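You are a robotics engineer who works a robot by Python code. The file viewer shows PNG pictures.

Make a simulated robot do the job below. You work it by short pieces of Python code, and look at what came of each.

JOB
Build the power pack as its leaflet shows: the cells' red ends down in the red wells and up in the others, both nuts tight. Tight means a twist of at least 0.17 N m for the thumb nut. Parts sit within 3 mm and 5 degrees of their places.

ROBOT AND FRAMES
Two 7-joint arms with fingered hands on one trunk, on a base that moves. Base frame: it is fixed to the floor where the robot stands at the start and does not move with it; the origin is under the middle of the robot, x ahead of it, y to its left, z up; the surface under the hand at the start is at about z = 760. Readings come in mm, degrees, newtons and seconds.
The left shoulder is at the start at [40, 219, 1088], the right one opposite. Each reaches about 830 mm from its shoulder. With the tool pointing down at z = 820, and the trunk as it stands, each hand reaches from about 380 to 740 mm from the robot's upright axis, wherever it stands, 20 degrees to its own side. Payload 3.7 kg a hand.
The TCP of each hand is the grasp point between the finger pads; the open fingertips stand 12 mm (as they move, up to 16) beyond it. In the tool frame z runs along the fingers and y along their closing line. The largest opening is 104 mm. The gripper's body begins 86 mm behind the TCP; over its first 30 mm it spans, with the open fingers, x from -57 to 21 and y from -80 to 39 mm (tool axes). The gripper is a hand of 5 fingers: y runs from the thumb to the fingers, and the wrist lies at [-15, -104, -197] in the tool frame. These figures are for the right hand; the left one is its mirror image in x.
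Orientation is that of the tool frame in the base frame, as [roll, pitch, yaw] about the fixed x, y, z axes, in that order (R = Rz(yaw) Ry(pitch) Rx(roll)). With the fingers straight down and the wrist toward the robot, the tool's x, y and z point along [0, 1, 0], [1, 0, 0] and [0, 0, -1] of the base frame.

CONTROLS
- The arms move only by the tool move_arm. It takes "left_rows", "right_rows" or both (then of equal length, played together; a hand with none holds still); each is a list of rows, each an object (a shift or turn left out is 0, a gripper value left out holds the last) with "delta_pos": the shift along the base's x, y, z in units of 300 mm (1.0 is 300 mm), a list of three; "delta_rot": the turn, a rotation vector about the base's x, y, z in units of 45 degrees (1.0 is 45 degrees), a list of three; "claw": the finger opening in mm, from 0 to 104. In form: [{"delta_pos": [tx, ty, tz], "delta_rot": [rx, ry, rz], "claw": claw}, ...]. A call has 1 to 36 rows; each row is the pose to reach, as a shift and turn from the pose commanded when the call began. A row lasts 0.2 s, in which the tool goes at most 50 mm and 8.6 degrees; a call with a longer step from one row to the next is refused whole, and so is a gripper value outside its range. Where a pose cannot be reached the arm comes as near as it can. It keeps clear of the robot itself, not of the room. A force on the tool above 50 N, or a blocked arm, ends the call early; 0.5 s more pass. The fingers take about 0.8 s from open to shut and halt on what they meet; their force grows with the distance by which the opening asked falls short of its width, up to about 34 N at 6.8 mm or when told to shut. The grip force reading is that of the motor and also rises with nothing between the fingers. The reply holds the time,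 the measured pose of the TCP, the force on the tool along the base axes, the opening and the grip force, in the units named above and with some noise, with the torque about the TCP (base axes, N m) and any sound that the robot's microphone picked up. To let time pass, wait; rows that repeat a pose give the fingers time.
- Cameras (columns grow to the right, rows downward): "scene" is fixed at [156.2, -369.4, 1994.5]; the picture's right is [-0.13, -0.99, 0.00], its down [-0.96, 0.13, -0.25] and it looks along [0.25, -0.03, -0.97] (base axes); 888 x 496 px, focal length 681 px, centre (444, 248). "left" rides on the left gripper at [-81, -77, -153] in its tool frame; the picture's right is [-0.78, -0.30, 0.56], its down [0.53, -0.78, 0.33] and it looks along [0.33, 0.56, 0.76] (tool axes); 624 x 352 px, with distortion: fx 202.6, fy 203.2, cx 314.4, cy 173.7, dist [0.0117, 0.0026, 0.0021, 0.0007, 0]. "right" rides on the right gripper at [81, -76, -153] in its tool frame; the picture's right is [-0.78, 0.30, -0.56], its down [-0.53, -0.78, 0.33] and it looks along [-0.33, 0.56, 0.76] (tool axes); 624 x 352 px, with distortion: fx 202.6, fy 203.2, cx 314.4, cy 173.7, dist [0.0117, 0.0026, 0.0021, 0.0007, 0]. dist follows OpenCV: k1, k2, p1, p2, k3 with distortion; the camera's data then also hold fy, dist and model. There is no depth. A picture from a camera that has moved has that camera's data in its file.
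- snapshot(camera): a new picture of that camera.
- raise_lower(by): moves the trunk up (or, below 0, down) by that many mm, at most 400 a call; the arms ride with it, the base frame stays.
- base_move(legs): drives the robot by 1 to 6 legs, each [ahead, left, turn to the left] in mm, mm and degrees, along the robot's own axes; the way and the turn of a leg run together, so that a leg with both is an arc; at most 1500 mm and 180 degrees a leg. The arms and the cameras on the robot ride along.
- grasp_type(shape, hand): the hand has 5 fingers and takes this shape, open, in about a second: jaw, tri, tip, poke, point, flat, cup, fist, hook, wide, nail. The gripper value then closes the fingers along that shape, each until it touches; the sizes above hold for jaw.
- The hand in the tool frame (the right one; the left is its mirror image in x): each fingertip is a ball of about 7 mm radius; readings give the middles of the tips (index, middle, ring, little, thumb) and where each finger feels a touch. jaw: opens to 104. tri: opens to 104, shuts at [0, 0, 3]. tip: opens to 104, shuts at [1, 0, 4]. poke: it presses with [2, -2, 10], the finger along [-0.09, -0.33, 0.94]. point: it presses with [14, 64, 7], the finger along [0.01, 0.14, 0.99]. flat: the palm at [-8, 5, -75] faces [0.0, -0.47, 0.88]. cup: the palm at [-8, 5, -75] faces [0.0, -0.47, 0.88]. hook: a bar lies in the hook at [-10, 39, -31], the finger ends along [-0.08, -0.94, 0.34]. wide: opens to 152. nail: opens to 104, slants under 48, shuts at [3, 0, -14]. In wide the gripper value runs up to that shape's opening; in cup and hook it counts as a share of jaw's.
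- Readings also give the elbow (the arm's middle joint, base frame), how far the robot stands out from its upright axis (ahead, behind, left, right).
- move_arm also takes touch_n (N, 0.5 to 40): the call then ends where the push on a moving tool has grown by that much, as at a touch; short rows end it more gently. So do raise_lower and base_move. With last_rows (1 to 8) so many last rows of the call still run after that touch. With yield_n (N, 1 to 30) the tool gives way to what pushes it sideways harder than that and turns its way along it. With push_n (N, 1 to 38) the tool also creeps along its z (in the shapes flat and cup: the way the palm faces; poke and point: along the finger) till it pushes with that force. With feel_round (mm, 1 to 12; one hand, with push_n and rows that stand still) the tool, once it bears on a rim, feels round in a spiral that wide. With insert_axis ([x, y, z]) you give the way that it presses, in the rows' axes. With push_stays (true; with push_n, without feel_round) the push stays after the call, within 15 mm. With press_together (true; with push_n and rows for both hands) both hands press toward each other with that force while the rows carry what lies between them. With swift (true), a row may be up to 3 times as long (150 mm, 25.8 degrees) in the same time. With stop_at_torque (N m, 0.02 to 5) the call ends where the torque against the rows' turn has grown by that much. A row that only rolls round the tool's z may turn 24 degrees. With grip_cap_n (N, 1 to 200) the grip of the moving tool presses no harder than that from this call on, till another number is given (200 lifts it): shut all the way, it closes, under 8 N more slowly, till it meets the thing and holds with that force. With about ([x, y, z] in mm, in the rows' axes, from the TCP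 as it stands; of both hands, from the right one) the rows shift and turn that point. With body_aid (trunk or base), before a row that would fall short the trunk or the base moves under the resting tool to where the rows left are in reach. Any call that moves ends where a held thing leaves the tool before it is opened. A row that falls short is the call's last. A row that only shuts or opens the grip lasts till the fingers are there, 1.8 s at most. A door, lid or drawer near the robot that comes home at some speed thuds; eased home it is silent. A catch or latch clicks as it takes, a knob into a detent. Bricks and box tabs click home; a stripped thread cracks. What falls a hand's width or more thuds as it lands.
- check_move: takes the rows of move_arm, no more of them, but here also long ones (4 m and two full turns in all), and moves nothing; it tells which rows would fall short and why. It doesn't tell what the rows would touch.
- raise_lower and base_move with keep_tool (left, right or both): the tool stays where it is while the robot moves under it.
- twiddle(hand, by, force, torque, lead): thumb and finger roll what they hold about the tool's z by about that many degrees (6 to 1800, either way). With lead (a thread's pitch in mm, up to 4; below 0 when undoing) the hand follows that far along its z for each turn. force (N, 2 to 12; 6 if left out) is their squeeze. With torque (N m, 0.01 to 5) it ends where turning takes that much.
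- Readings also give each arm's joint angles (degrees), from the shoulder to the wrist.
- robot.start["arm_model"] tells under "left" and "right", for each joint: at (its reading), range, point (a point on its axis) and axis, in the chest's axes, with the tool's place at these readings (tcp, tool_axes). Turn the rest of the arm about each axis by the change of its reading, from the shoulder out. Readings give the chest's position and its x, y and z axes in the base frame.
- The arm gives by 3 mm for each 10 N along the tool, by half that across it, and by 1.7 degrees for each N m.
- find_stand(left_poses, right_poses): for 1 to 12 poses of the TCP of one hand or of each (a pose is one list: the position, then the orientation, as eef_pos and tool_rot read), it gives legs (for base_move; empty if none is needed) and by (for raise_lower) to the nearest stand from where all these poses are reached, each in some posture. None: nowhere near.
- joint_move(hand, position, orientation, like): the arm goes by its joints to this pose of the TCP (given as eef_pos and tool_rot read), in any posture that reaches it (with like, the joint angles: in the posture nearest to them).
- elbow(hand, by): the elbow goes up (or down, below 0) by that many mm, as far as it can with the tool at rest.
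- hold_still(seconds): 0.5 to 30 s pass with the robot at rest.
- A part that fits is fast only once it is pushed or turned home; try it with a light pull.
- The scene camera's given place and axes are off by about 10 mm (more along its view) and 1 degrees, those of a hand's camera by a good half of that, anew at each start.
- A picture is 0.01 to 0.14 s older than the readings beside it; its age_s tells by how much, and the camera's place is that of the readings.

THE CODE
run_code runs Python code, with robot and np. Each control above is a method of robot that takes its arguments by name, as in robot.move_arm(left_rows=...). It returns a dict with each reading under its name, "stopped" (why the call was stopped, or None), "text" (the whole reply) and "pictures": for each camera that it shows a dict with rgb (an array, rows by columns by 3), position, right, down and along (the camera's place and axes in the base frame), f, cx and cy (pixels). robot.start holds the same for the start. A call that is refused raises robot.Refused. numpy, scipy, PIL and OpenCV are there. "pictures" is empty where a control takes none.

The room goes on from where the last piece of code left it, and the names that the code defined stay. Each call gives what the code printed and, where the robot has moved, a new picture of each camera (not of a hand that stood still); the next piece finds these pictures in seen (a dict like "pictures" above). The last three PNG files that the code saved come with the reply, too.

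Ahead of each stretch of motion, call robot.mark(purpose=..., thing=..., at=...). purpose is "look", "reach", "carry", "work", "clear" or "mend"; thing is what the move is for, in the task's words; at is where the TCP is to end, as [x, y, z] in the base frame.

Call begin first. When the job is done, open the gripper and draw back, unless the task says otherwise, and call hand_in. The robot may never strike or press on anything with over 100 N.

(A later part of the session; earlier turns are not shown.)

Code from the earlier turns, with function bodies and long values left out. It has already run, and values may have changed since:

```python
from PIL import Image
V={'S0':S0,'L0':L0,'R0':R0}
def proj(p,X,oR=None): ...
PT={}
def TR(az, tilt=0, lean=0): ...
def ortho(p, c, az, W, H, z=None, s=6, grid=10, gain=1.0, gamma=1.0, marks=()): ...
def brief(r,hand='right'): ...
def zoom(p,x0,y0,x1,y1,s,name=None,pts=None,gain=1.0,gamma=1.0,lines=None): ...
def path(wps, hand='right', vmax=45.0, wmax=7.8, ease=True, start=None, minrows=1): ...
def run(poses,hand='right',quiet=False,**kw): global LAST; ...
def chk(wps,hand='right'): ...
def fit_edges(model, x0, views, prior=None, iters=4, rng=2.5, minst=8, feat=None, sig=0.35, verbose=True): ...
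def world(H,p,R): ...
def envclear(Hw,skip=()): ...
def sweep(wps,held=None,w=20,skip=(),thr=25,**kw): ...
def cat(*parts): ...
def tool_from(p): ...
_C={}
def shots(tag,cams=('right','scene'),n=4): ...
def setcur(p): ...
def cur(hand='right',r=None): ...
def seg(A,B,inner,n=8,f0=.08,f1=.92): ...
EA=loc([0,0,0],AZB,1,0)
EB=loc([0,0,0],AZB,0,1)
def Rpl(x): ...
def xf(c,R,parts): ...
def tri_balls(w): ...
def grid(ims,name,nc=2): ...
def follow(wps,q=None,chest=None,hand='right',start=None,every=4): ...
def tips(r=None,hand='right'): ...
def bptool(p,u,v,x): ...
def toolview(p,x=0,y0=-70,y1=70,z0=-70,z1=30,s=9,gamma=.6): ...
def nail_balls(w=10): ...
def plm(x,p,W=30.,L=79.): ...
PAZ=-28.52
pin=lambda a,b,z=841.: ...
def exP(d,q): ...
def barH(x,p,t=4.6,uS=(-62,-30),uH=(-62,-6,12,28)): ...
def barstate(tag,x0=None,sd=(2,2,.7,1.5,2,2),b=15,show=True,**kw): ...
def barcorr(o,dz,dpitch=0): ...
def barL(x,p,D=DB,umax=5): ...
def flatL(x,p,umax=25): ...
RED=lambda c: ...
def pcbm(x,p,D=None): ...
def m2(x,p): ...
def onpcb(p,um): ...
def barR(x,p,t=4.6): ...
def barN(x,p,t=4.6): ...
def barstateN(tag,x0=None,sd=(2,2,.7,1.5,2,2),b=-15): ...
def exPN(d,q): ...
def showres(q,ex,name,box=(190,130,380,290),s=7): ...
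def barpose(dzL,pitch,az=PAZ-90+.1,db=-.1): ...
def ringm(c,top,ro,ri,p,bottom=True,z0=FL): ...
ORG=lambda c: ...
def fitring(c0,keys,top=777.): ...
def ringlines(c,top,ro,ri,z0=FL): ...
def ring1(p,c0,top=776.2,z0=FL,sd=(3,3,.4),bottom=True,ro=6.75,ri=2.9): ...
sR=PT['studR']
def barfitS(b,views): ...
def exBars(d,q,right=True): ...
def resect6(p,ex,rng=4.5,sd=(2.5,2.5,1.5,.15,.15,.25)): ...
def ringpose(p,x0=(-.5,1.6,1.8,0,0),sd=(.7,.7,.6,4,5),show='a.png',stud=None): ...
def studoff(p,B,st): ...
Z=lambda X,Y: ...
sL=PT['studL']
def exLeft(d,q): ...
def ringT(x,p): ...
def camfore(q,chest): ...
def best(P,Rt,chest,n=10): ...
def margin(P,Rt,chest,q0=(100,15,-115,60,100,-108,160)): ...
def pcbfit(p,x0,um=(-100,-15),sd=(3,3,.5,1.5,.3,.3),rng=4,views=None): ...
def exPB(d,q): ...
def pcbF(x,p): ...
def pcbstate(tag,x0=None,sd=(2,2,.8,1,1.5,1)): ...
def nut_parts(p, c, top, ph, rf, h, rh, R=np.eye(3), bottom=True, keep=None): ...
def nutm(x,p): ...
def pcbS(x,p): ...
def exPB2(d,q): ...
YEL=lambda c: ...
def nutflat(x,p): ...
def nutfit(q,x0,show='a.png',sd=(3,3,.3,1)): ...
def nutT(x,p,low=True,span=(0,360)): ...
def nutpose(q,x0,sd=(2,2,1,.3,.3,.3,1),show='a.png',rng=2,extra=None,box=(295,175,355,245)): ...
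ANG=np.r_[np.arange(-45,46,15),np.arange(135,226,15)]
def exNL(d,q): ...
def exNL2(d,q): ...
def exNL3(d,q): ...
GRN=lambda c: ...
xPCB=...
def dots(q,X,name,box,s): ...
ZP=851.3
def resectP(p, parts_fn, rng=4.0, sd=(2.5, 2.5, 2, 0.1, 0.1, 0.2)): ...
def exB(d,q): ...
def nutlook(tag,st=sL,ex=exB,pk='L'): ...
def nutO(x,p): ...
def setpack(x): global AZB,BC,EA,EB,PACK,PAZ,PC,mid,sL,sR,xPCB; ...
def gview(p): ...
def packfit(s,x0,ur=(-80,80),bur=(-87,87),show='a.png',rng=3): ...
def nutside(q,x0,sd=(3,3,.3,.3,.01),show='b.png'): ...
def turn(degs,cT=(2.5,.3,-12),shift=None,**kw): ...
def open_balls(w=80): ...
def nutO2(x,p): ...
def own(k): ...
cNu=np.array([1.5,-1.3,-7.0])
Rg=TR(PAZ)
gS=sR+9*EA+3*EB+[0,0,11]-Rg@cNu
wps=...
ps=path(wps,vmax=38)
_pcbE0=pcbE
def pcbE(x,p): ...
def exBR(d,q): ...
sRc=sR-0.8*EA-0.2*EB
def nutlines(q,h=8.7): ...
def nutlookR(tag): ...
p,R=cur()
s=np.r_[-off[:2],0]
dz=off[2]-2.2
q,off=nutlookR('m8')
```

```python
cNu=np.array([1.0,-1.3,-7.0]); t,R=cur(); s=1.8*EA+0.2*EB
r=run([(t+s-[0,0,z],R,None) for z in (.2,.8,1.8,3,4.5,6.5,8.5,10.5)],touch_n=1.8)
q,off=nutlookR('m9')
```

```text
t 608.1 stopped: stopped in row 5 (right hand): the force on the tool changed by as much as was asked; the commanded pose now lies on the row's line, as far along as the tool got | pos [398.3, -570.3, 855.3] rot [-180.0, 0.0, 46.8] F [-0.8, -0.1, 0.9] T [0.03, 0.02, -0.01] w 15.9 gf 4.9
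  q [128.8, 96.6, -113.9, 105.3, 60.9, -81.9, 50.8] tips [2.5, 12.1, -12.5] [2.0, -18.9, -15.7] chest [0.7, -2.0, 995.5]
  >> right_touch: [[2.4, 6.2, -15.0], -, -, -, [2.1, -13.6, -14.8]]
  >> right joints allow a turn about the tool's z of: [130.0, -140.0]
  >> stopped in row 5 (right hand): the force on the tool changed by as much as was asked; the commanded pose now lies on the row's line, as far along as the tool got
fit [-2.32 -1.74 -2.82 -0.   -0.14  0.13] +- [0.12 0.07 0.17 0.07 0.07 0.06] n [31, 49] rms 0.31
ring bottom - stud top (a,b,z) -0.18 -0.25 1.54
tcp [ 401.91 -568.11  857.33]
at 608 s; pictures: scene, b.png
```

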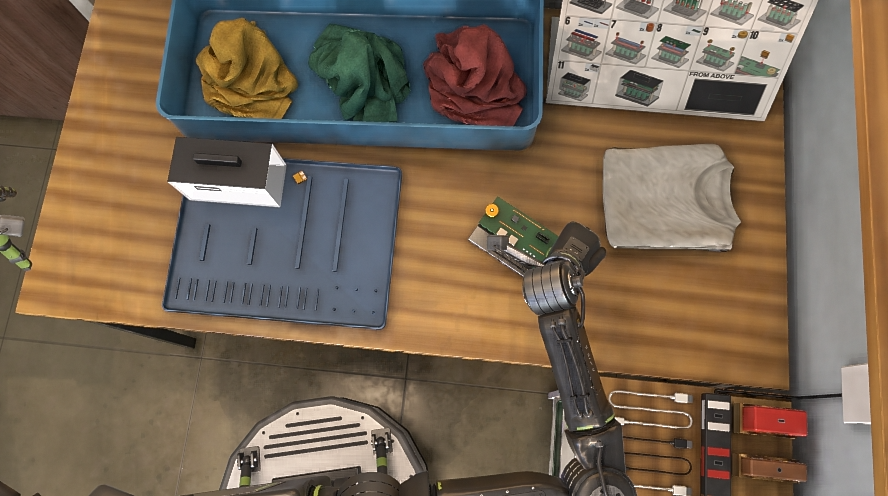

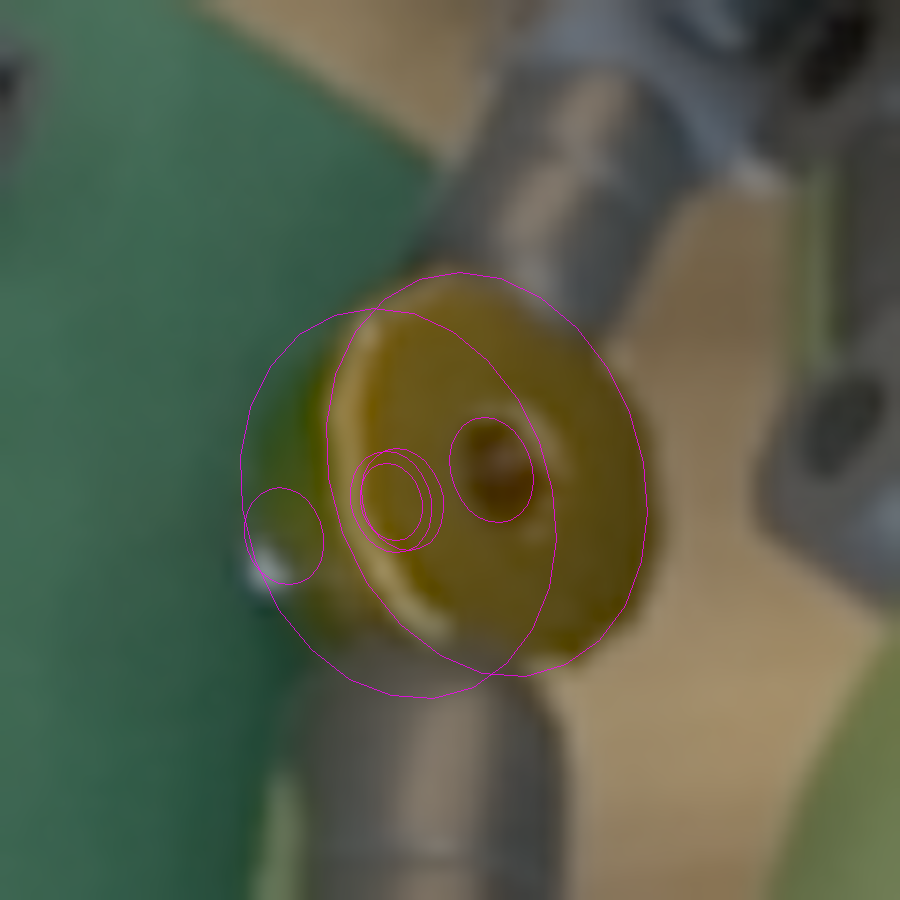

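```python
t,R=cur(); s=-1.15*EA-0.4*EB
robot.mark(purpose='work',thing='thumb nut',at=[float(v) for v in t+s-[0,0,12]])
r=run([(t+s-[0,0,z],R,None) for z in (-.3,.3,1.2,2.5,4,6,8,10)],touch_n=2.2)
q,off=nutlookR('m10')
```

```text
t 609.6 stopped: stopped in row 5 (right hand): the force on the tool changed by as much as was asked; the commanded pose now lies on the row's line, as far along as the tool got | pos [400.5, -569.0, 856.1] rot [-180.0, 0.0, 46.8] F [0.1, 1.1, 0.4] T [-0.02, 0.01, -0.01] w 15.2 gf 4.9
  q [128.5, 96.5, -113.7, 105.3, 61.0, -81.9, 51.0] tips [4.3, 10.4, -14.6] [2.2, -20.3, -14.8] chest [0.8, -2.0, 995.5]
  >> right_touch: [[3.7, 7.0, -14.0], -, -, -, [2.1, -15.1, -15.7]]
  >> right joints allow a turn about the tool's z of: [130.0, -140.0]
  >> stopped in row 5 (right hand): the force on the tool changed by as much as was asked; the commanded pose now lies on the row's line, as far along as the tool got
fit [-2.17 -1.7  -3.46  0.02 -0.11  0.14] +- [0.12 0.07 0.18 0.07 0.07 0.06] n [31, 49] rms 0.31
ring bottom - stud top (a,b,z) -1.29 -0.25 1.55
tcp [ 402.67 -567.3   857.34]
at 610 s; pictures: scene, b.png
```

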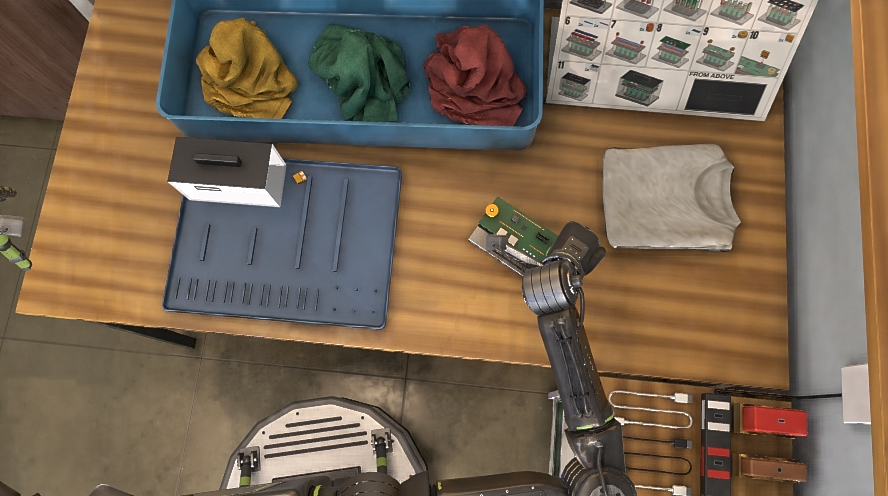

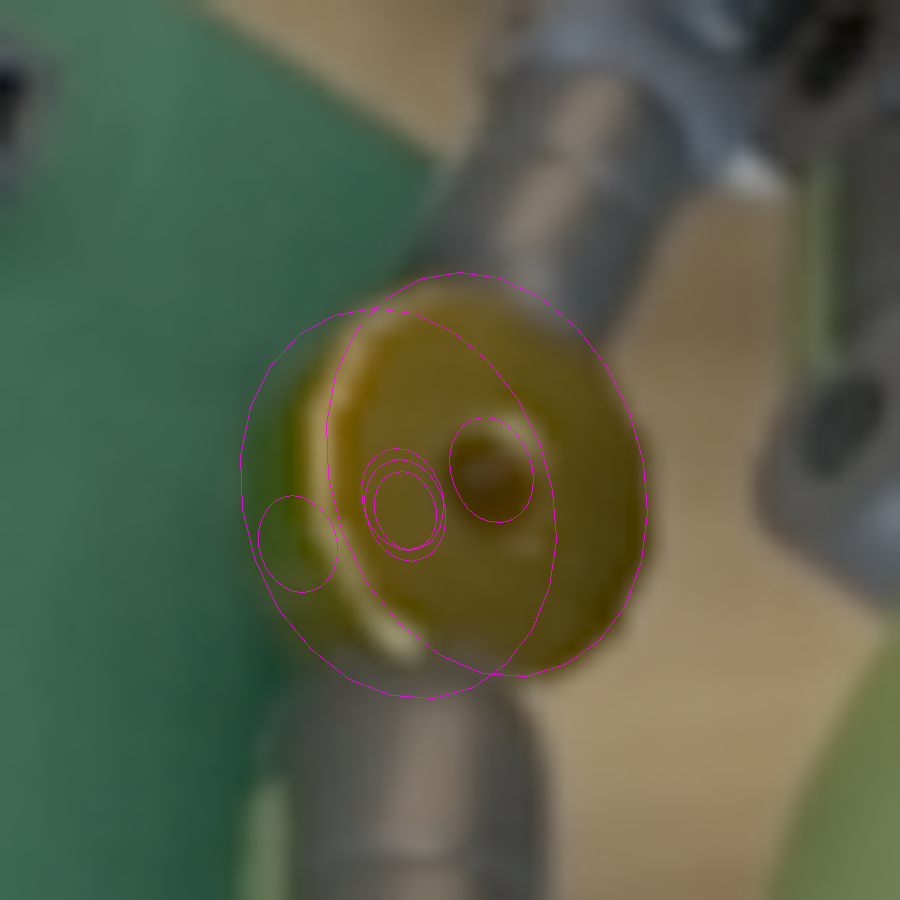

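```python
t,R=cur()
r=run([(t,R,0),(t,R,0),(t,R,0)],push_n=4,feel_round=3,grip_cap_n=7)
q,off=nutlookR('m11')
```

```text
t 616.5 stopped: stopped in row 3 (right hand): it sank and bears again, or is held from two sides; the commanded pose is now the measured one | pos [398.1, -571.5, 846.9] rot [179.6, -0.5, 47.0] F [-1.9, -2.4, 1.2] T [0.01, -0.02, 0.0] w 14.6 gf 7.4
  q [126.5, 97.5, -113.1, 106.0, 60.2, -79.9, 51.4] tips [3.2, 12.6, -13.2] [1.4, -17.9, -15.4] chest [0.4, -2.1, 995.5]
  >> left_mean force: [0.11, -0.11, 0.03]
  >> right_mean force: [0.22, -0.19, 2.0]
  >> right_touch: [[3.4, 7.7, -13.3], -, -, -, [2.5, -13.2, -15.4]]
  >> right joints allow a turn about the tool's z of: [130.0, -140.0]
  >> the right tool went since the first touch: [-1.8, -2.1, -8.2]
  >> stopped in row 3 (right hand): it sank and bears again, or is held from two sides; the commanded pose is now the measured one
fit [-1.99 -1.87 -1.88 -0.03 -0.18  0.09] +- [0.12 0.07 0.16 0.07 0.07 0.06] n [32, 49] rms 0.31
ring bottom - stud top (a,b,z) 1.14 -0.27 -6.87
tcp [ 401.09 -569.07  848.93]
at 617 s; pictures: scene, right, b.png
```

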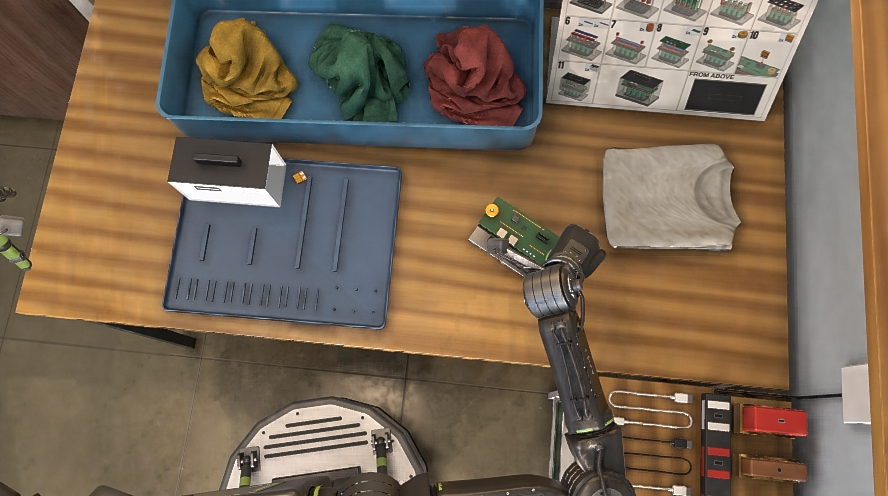

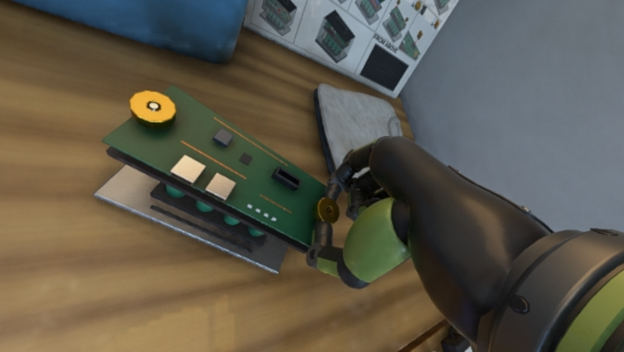

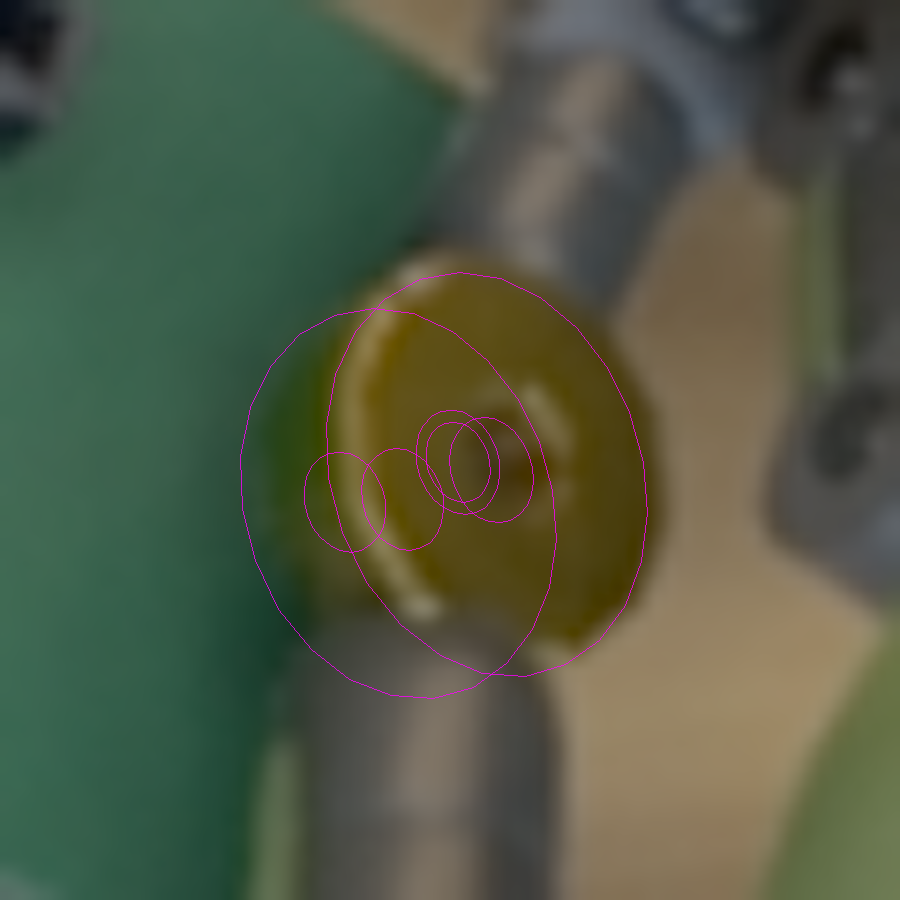

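```python
r=robot.twiddle(hand='right',by=1000,force=6,torque=0.07,lead=0.9); LAST=r; brief(r)
q,off=nutlookR('m12')
```

```text
t 675.8 stopped: None | pos [398.4, -571.4, 843.8] rot [179.7, -0.3, 46.9] F [0.0, -0.7, -1.1] T [-0.02, 0.0, 0.0] w 22.5 gf 0.0
  q [126.2, 97.6, -113.3, 106.0, 60.0, -79.6, 51.7] tips [8.3, 17.0, -12.8] [-4.0, -19.6, -16.4] chest [0.9, -2.2, 995.5]
  >> fingers rolled: 997.0
  >> strokes: 30
fit [-1.43 -2.   -1.9   0.01 -0.1   0.27] +- [0.12 0.07 0.16 0.07 0.07 0.06] n [32, 48] rms 0.31
ring bottom - stud top (a,b,z) 1.07 -0.69 -9.98
tcp [ 400.81 -568.72  845.81]
at 676 s; pictures: scene, right, b.png
```

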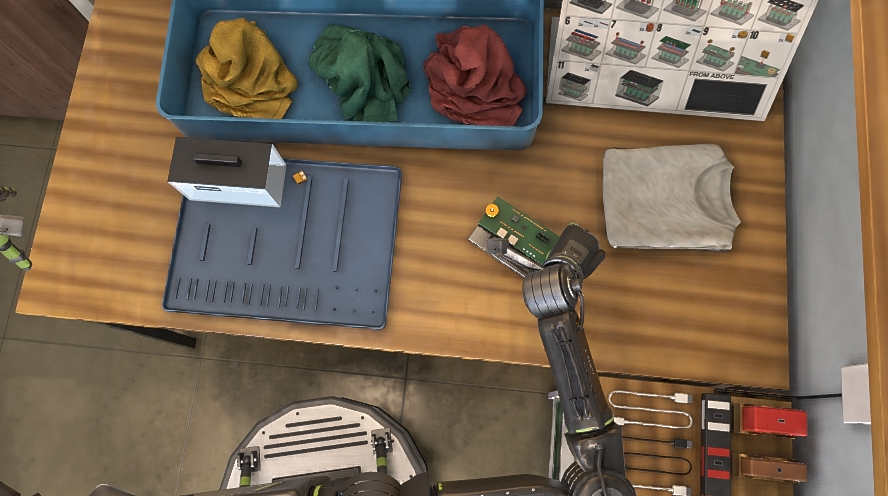

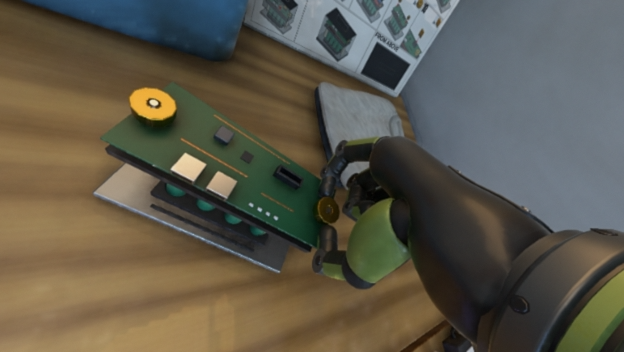

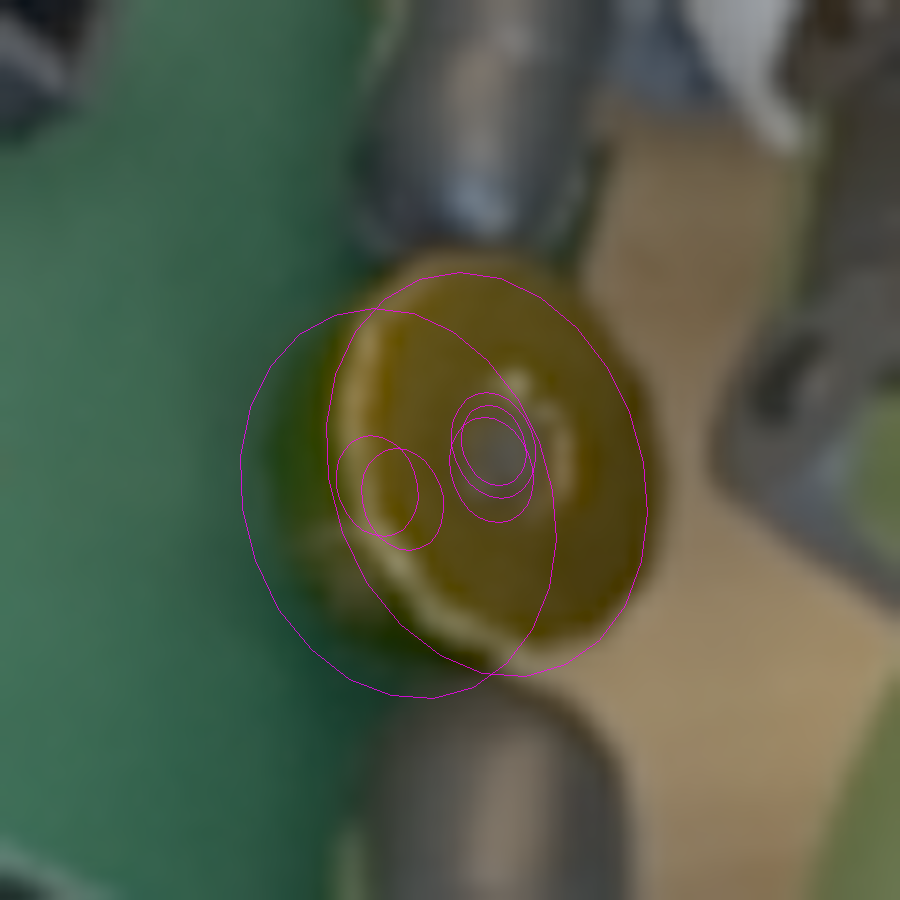

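```python
r=robot.twiddle(hand='right',by=800,force=6,torque=0.07,lead=0.5); LAST=r; brief(r)
q,off=nutlookR('m13'); print(packfit(V['Sm13'],PACK,ur=(-60,10),bur=(-88,-60),rng=3))
```

```text
t 729.6 stopped: None | pos [398.4, -571.1, 842.7] rot [179.7, -0.3, 46.9] F [-0.1, -0.5, 0.3] T [-0.03, 0.0, 0.02] w 24.6 gf 0.1
  q [126.1, 97.6, -113.4, 106.0, 59.9, -79.5, 51.7] tips [8.2, 18.8, -14.3] [-2.1, -18.7, -15.2] chest [0.8, -2.1, 995.5]
  >> left_mean force: [-0.11, -0.13, 0.16]
  >> right_mean force: [-2.36, 0.56, 0.15]
  >> fingers rolled: 798.0
  >> strokes: 26
fit [-0.14 -1.08 -3.47 -0.16 -0.19 -0.18] +- [0.12 0.07 0.16 0.07 0.07 0.05] n [32, 47] rms 0.3
ring bottom - stud top (a,b,z) 2.68 -1.06 -10.61
tcp [ 399.43 -569.64  845.18]
fit [ 22.04  -6.5  -13.51] +- [0.35 0.34 0.42] n [11, 13] rms 0.34
[ 22.04  -6.5  -13.51]
at 730 s; pictures: scene, b.png, a.png
```

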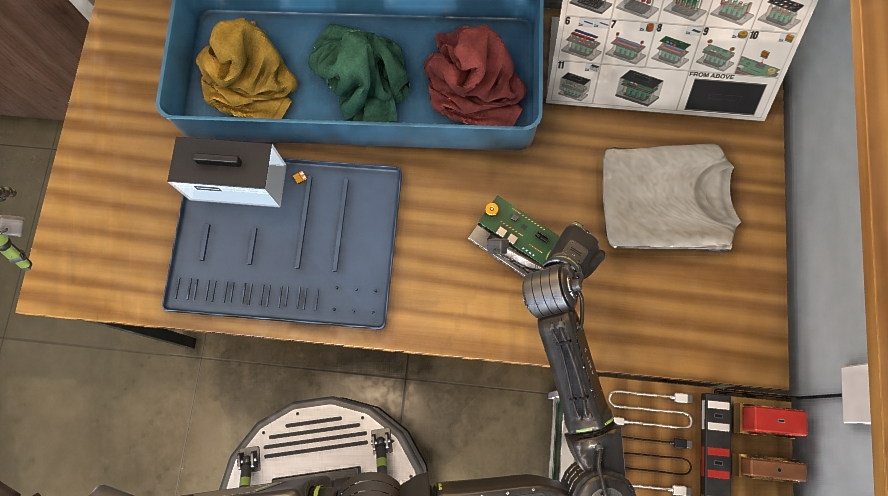

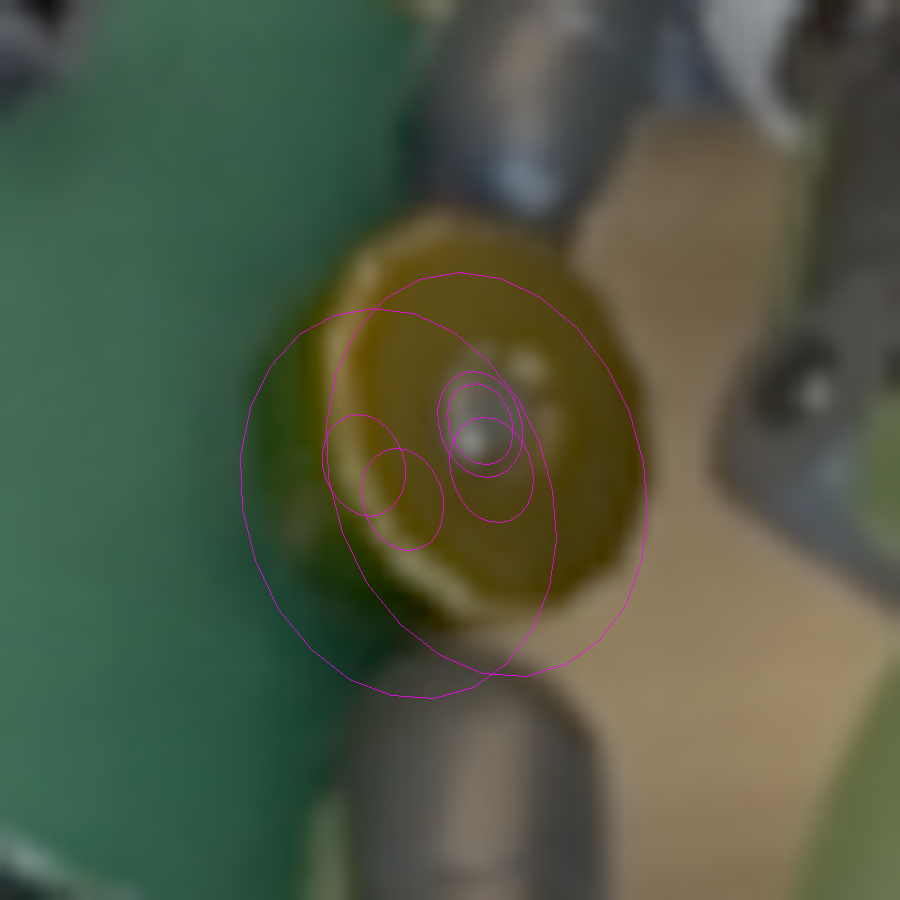

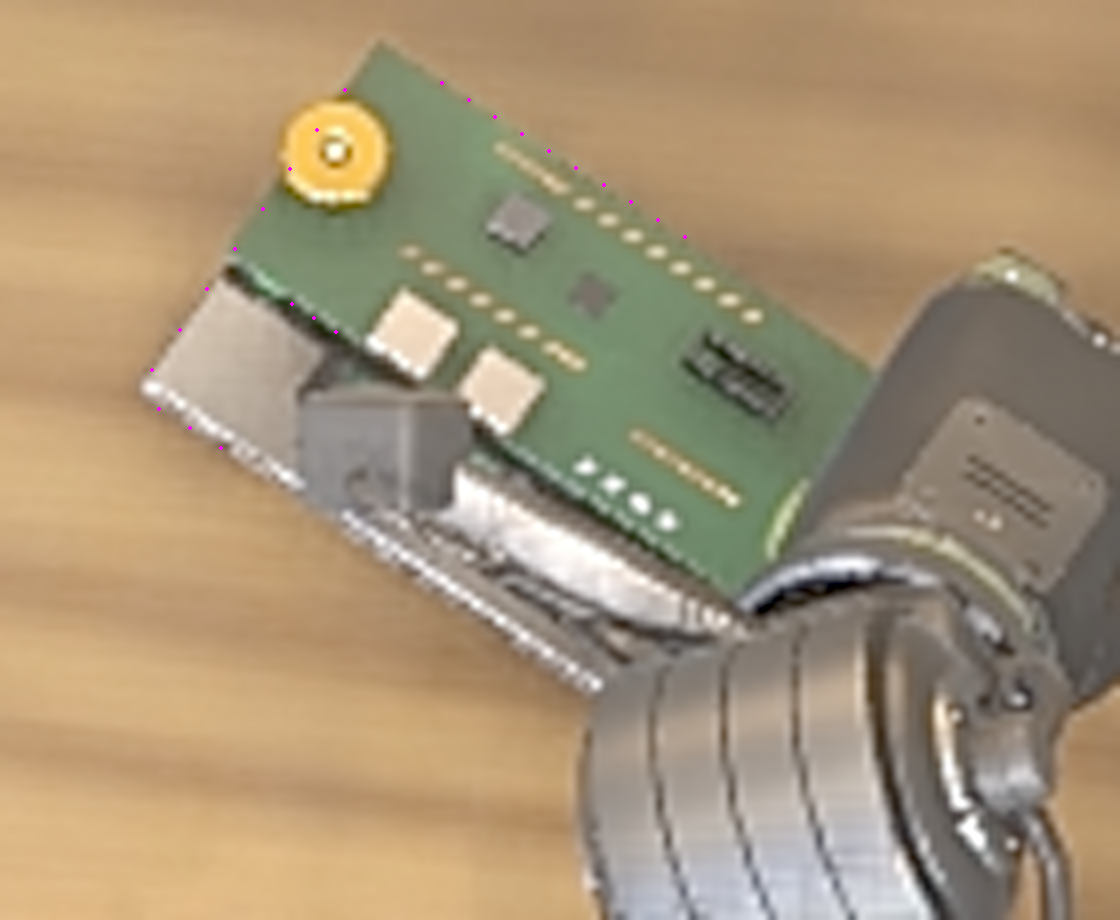

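```python
_C.clear(); t,R=cur(); Rt3=TR(PAZ+4,0,1.2); g=t+[0,0,36]
robot.mark(purpose='reach',thing='thumb nut',at=[float(v) for v in np.r_[t[:2],862]])
r=run([(t+[0,0,2],R,33),(t+[0,0,14],R,36),(t+[0,0,28],Rt3,40),(g,Rt3,44)])
r=robot.grasp_type(shape='tri',hand='right'); LAST=r; brief(r); handballs=tri_balls
shots('t1',['right','scene'],4); q=V['Rt1']
print(packfit(V['St1'],PACK,ur=(-80,30),bur=(-88,-40),rng=3))
q['pk']='R'; q['re']=False; resectP(q,exBR,rng=4.5); setcur(q); print(q['rt'][0]-tool_from(q)[0])
zoom(q,270,170,360,260,11,'b.png',gamma=.6,lines=ringlines(sR,860.5,11.5,3,ZP))
zoom(q,110,70,230,160,9,'c.png',gamma=.6,lines=ringlines(sL,860.5,11.5,3,ZP))
```

```text
t 730.9 stopped: None | pos [399.8, -570.9, 878.9] rot [178.8, -0.4, 51.8] F [0.7, -0.2, 0.4] T [-0.03, 0.03, 0.0] w 44.1 gf 0.1
  q [127.8, 97.2, -108.5, 104.8, 63.7, -81.9, 43.9] tips [0.7, 29.0, -13.3] [1.0, -28.5, -15.2] chest [0.9, -2.1, 995.5]
  >> right joints allow a turn about the tool's z of: [120.0, -130.0]
t 731.8 stopped: None | pos [399.7, -570.8, 877.0] rot [178.9, -0.3, 51.7] F [0.5, 1.3, 0.7] T [-0.02, 0.01, 0.0] w 94.0 gf 0.0
  q [127.7, 97.2, -108.5, 104.8, 63.7, -81.8, 44.0] tips [7.3, 57.2, 3.4] [1.2, -58.4, 1.4] chest [0.9, -2.2, 995.5]
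fit [ 20.86  -7.11 -14.23] +- [0.23 0.2  0.26] n [13, 33] rms 0.42
[ 20.86  -7.11 -14.23]
fit [-1.4  -0.98 -2.2  -0.12 -0.3  -0.55] +- [0.14 0.08 0.21 0.07 0.08 0.06] n [32, 49] rms 0.31
[2.06 0.45 2.34]
at 736 s; pictures: scene, right, a.png, b.png, c.png
```

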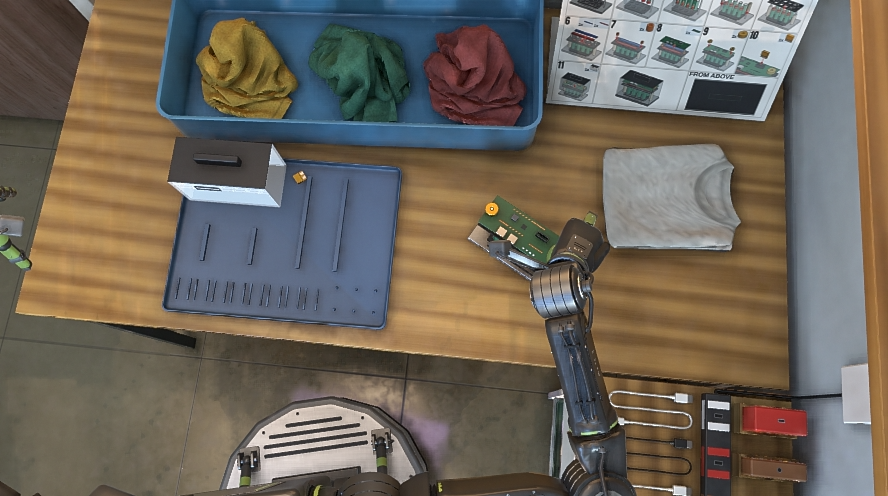

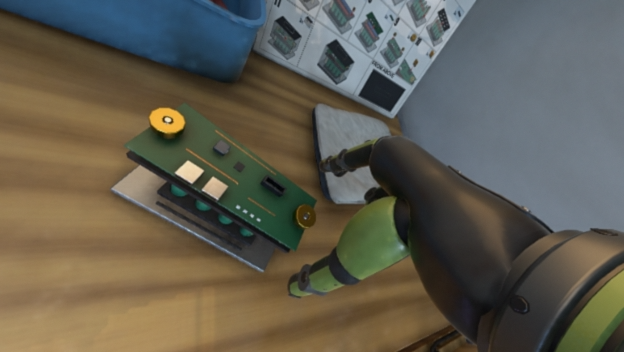

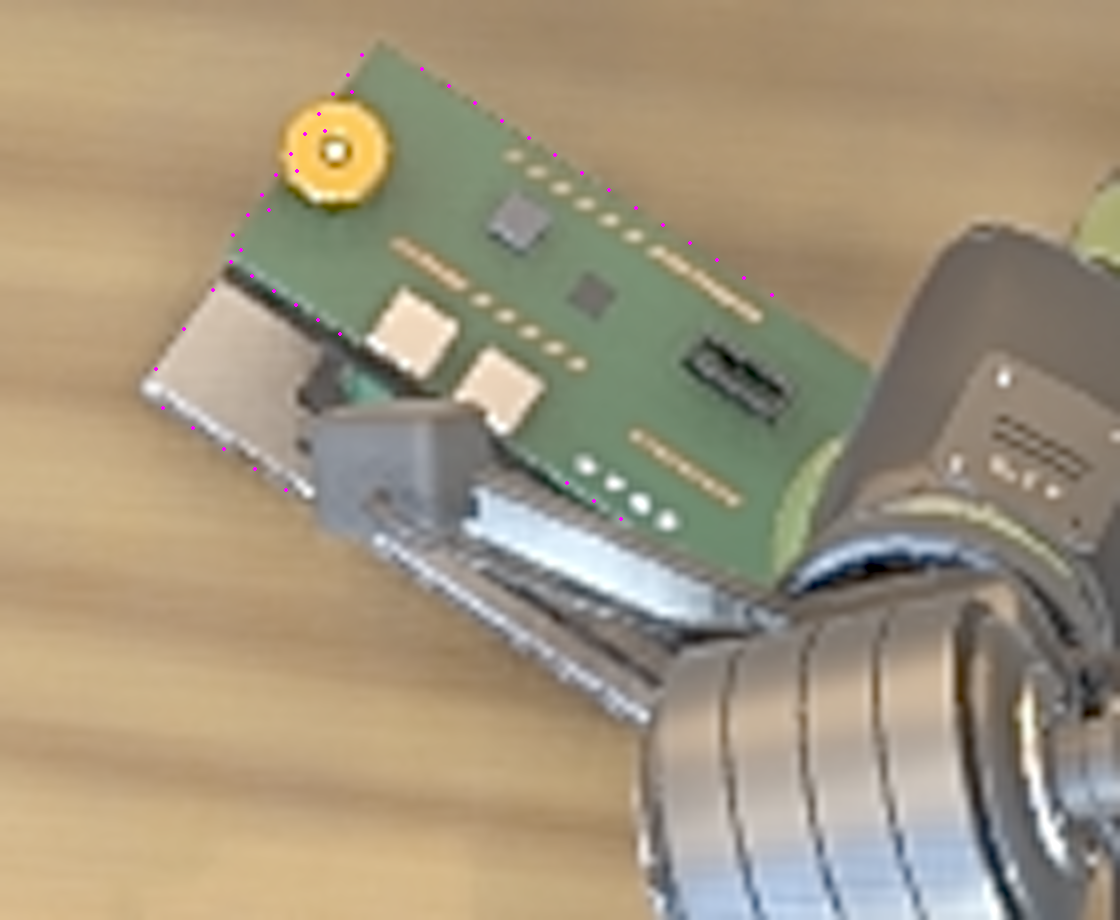

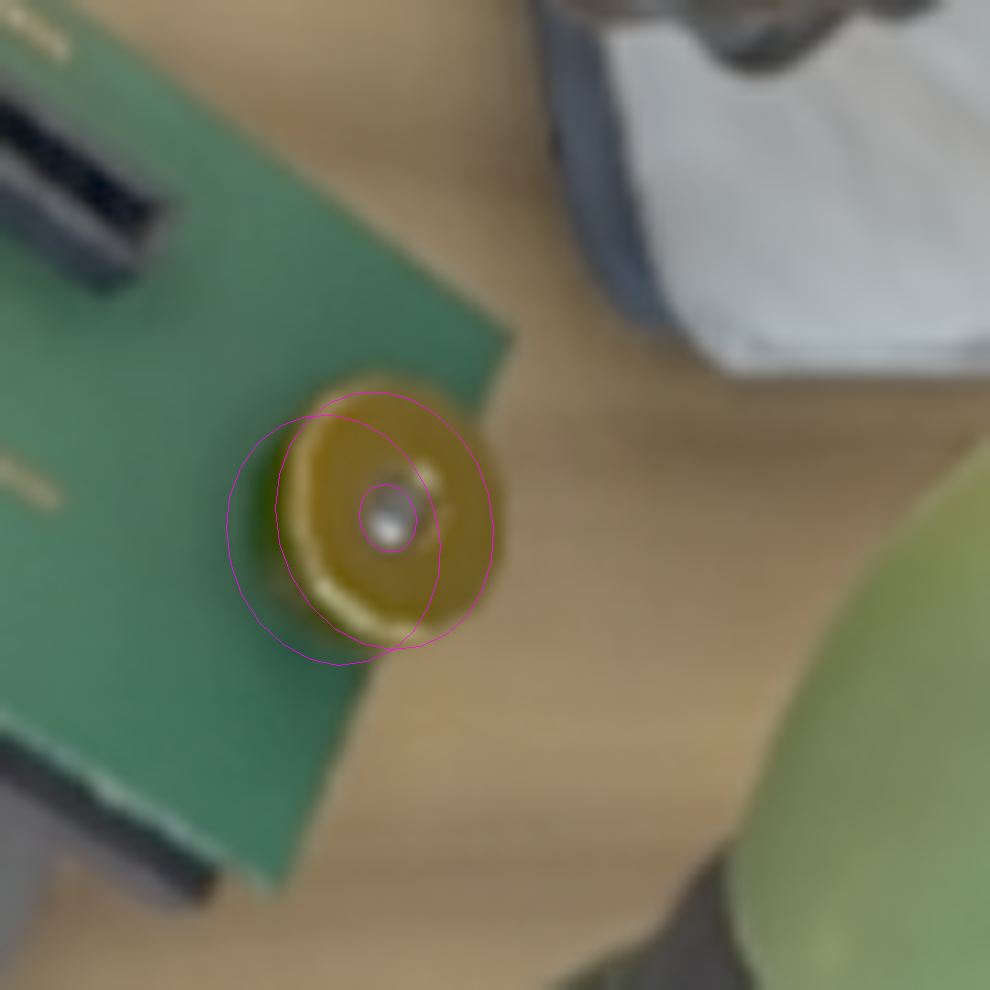

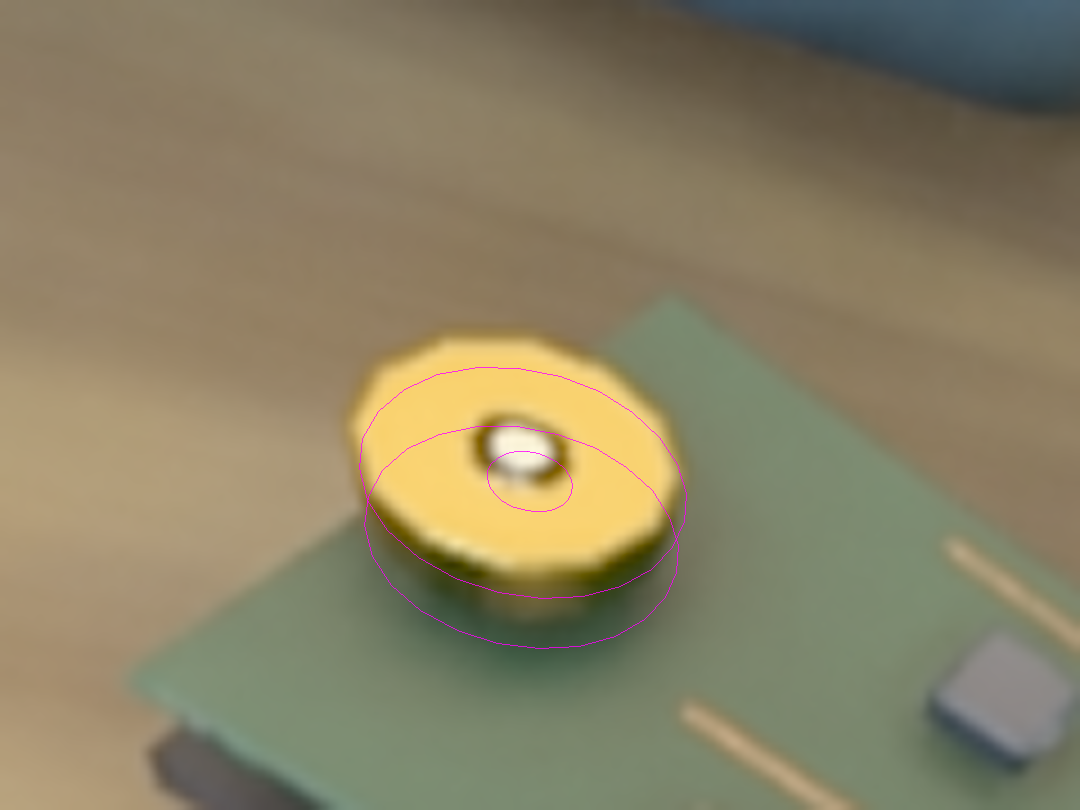

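```python
def board_local(k,x0pack,pk,show=None,rng=3.5):
    p=V[k]; setpack(x0pack); p['pk']=pk; p.pop('dv',None); g=gview(p); g['rt']=tool_from(p)
    x0=xPCB.copy(); x0[4:]=0; x0[2]=851.5
    x=fit_edges(pcbE,x0,[g],lambda x:(x-x0)/np.array([4,4,4,1,.3,.3]),iters=9,rng=rng,minst=5)
    return p,x
def nutheight(p,x,u,show,h0=11,a1=np.arange(0,360,15)):
    R=Rpl(x); c=x[:3]+R@[u,0,0]
    def m(y,q):
        C=c+R@[y[0],y[1],y[2]]; t=np.radians(a1); e=np.c_[np.cos(t),np.sin(t),0*t]@R.T; return C+y[3]*e,np.tile(C,(len(t),1)),np.cross(R[:,2],e)
    y0=np.array([0,0,h0,11.5]); y=fit_edges(m,y0,[p],lambda y:(y-y0)/np.array([.3,.3,5,.3]),iters=8,rng=3.5,minst=5,feat=lambda c:c[...,0]+.3*c[...,1]-1.3*c[...,2])
    uv=proj(p,c[None])[0].astype(int); t=np.linspace(0,2*np.pi,25); circ=lambda z,r:c+(np.c_[r*np.cos(t)+y[0],r*np.sin(t)+y[1],z+0*t])@R.T
    ls=[circ(y[2],y[3]),circ(0,y[3]),[x[:3]+R@v for v in ([-79,-30,0],[-79,30,0],[79,30,0],[79,-30,0],[-79,-30,0])]]
    return zoom(p,uv[0]-40,uv[1]-40,uv[0]+40,uv[1]+30,8,gamma=.6,lines=ls)
PK0=PACK.copy(); ims=[]
for k,pk0 in (('Rm7',[18.2,-7.05,-14.55]),('Rm12',[18.2,-7.05,-14.55]),('Rt1',PK0)):
    p,x=board_local(k,pk0,'R'); ims.append(nutheight(p,x,-70,None))
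ims.append(nutheight(p,x,70,None))
W=Image.new('RGB',(1280,1120))
for i,im in enumerate(ims): W.paste(im,((i%2)*640,(i//2)*560))
W.save('a.png'); setpack(PK0); resectP(V['Rt1'],exBR,rng=4.5)
```

```text
fit [ 447.59 -517.78  849.17 -133.02    0.18    0.17] +- [0.12 0.11 0.14 0.09 0.18 0.21] n [59] rms 0.12
fit [-0.5  -0.37 12.18 11.02] +- [0.21 0.22 0.49 0.06] n [24] rms 0.21
fit [ 448.03 -518.01  849.84 -132.81    0.05    0.12] +- [0.27 0.11 0.38 0.09 0.25 0.21] n [48] rms 0.14
fit [-0.43 -0.25 11.87 11.01] +- [0.18 0.24 0.43 0.06] n [24] rms 0.19
fit [ 450.32 -517.07  849.86 -133.36    0.07    0.24] +- [0.32 0.12 0.5  0.11 0.27 0.23] n [49] rms 0.14
fit [-0.37 -0.21 12.28 11.02] +- [0.19 0.24 0.48 0.06] n [24] rms 0.16
fit [-0.31  0.23 11.01 11.75] +- [0.23 0.25 0.51 0.12] n [16] rms 0.19
fit [-1.4  -0.98 -2.2  -0.12 -0.3  -0.55] +- [0.14 0.08 0.21 0.07 0.08 0.06] n [32, 49] rms 0.31
at 736 s; pictures: a.png
```

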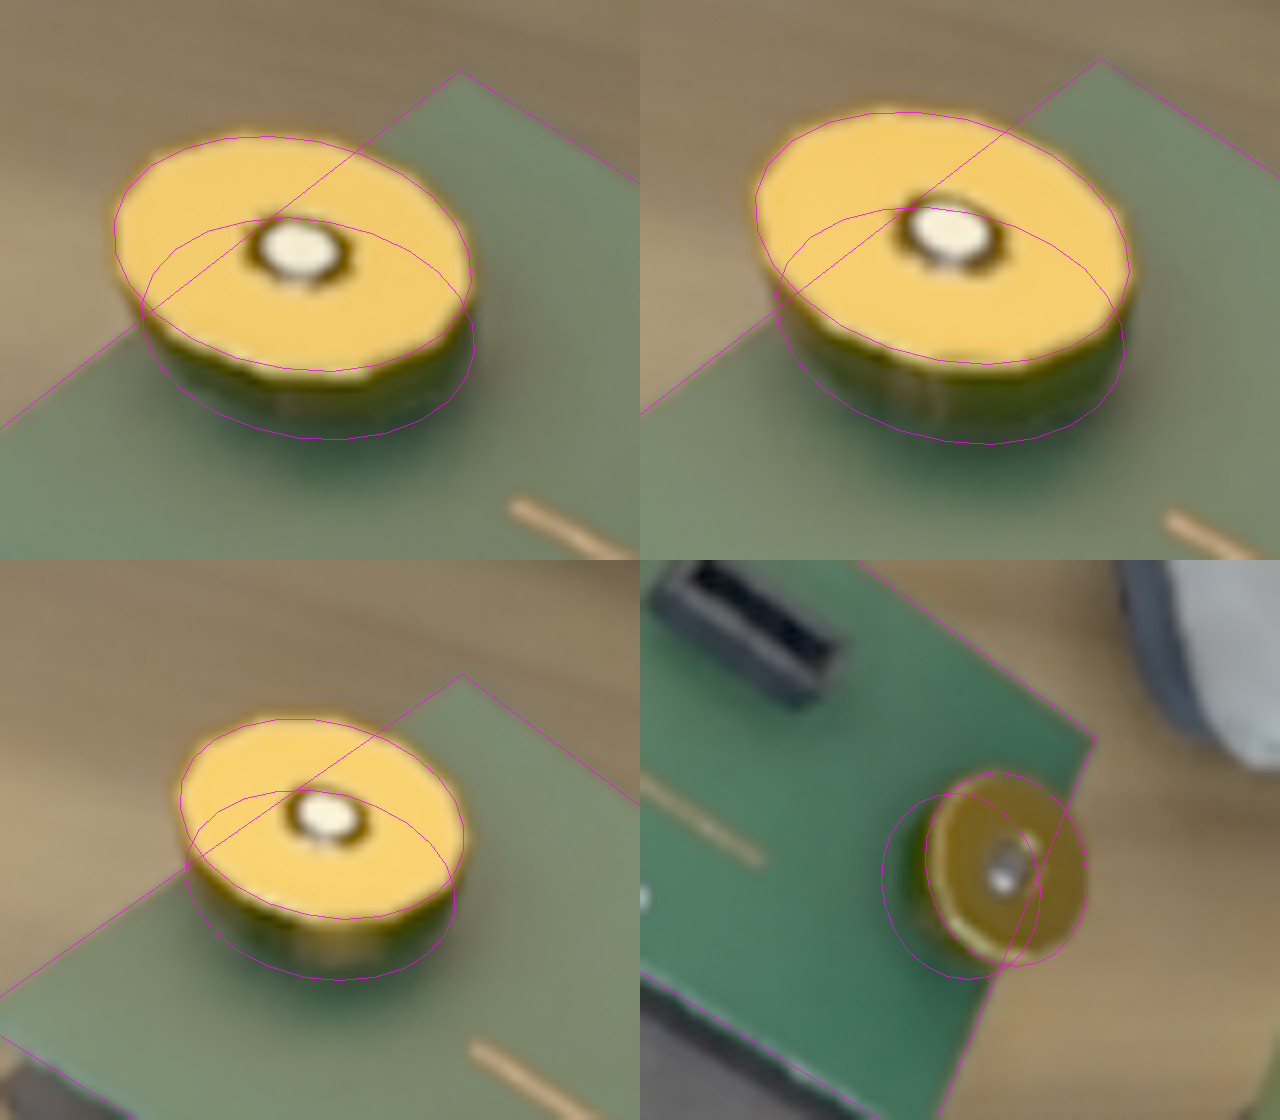

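```python
p,x=board_local('Rt1',PK0,'R'); t,R=tool_from(p); nW=x[:3]+Rpl(x)@[69.8,0.1,0]; print('board under the stud in tool',(nW-t)@R)
setpack(PK0); _C.clear(); tc,Rc=cur()
tgt=np.array([-1.0,0.5,12.8]); g=tc+R@((nW-t)@R-tgt); print(g-tc)
print({k:round(v,1) for k,v in envclear(world(tri_balls(36),g+[1.5,1,2],Rc)).items() if v<15})
r=run([(tc+(g-tc)*[.6,.6,.05],Rc,38),(tc+(g-tc)*[1,1,.15],Rc,36),(tc+(g-tc)*[1,1,.3],Rc,36),(tc+(g-tc)*[1,1,.6],Rc,36),(tc+(g-tc)*[1,1,.85],Rc,36),(g,Rc,36)],touch_n=2.5)
def nutlocal(tag,u,pk='R',re=False):
    shots(tag,['right','scene'],3); V['R'+tag]['re']=re; P=PACK.copy(); p,x=board_local('R'+tag,P,pk); t,R=tool_from(p); c=x[:3]+Rpl(x)@[u,0,0]
    print('board under the stud in tool',(c-t)@R,'nut middle',(c+[0,0,7.5]-t)@R)
    a=np.linspace(0,2*np.pi,25); circ=lambda z,r:c+np.c_[r*np.cos(a),r*np.sin(a),z+0*a]
    zoom(p,280,160,370,270,9,'b.png',gamma=.6,lines=[circ(12,11.3),circ(3,11.3)]); return (c+[0,0,7.5]-t)@R
cN=nutlocal('t2',70); print(LAST['right_fingertips'])
```

```text
fit [ 450.32 -517.07  849.86 -133.36    0.07    0.24] +- [0.32 0.12 0.5  0.11 0.27 0.23] n [49] rms 0.14
board under the stud in tool [ 2.65 -0.8  28.48]
[  1.55   3.53 -15.68]
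{'studR': np.float64(14.7), 'plate': np.float64(9.9), 'pcb': np.float64(1.9), 'socket': np.float64(11.5)}
t 740.6 stopped: None | pos [400.3, -569.5, 864.0] rot [178.9, -0.3, 51.7] F [-0.3, 0.3, 0.0] T [0.0, 0.01, 0.01] w 36.0 gf 0.1
  q [126.0, 97.8, -109.6, 105.9, 62.6, -79.6, 45.5] tips [8.9, 25.1, 3.4] [0.7, -24.8, 3.0] chest [0.8, -2.2, 995.5]
  >> right joints allow a turn about the tool's z of: [130.0, -140.0]
fit [ 449.39 -518.94  850.72 -133.29   -0.01    0.08] +- [0.34 0.12 0.49 0.11 0.27 0.23] n [49] rms 0.21
board under the stud in tool [-0.27  0.65 12.92] nut middle [-0.25  0.8   5.43]
[[8.9, 25.1, 3.4], [-9.4, 25.5, 4.5], [-24.4, -6.9, -55.1], [-37.4, -8.3, -61.6], [0.7, -24.8, 3.0]]
at 741 s; pictures: scene, right, b.png
```

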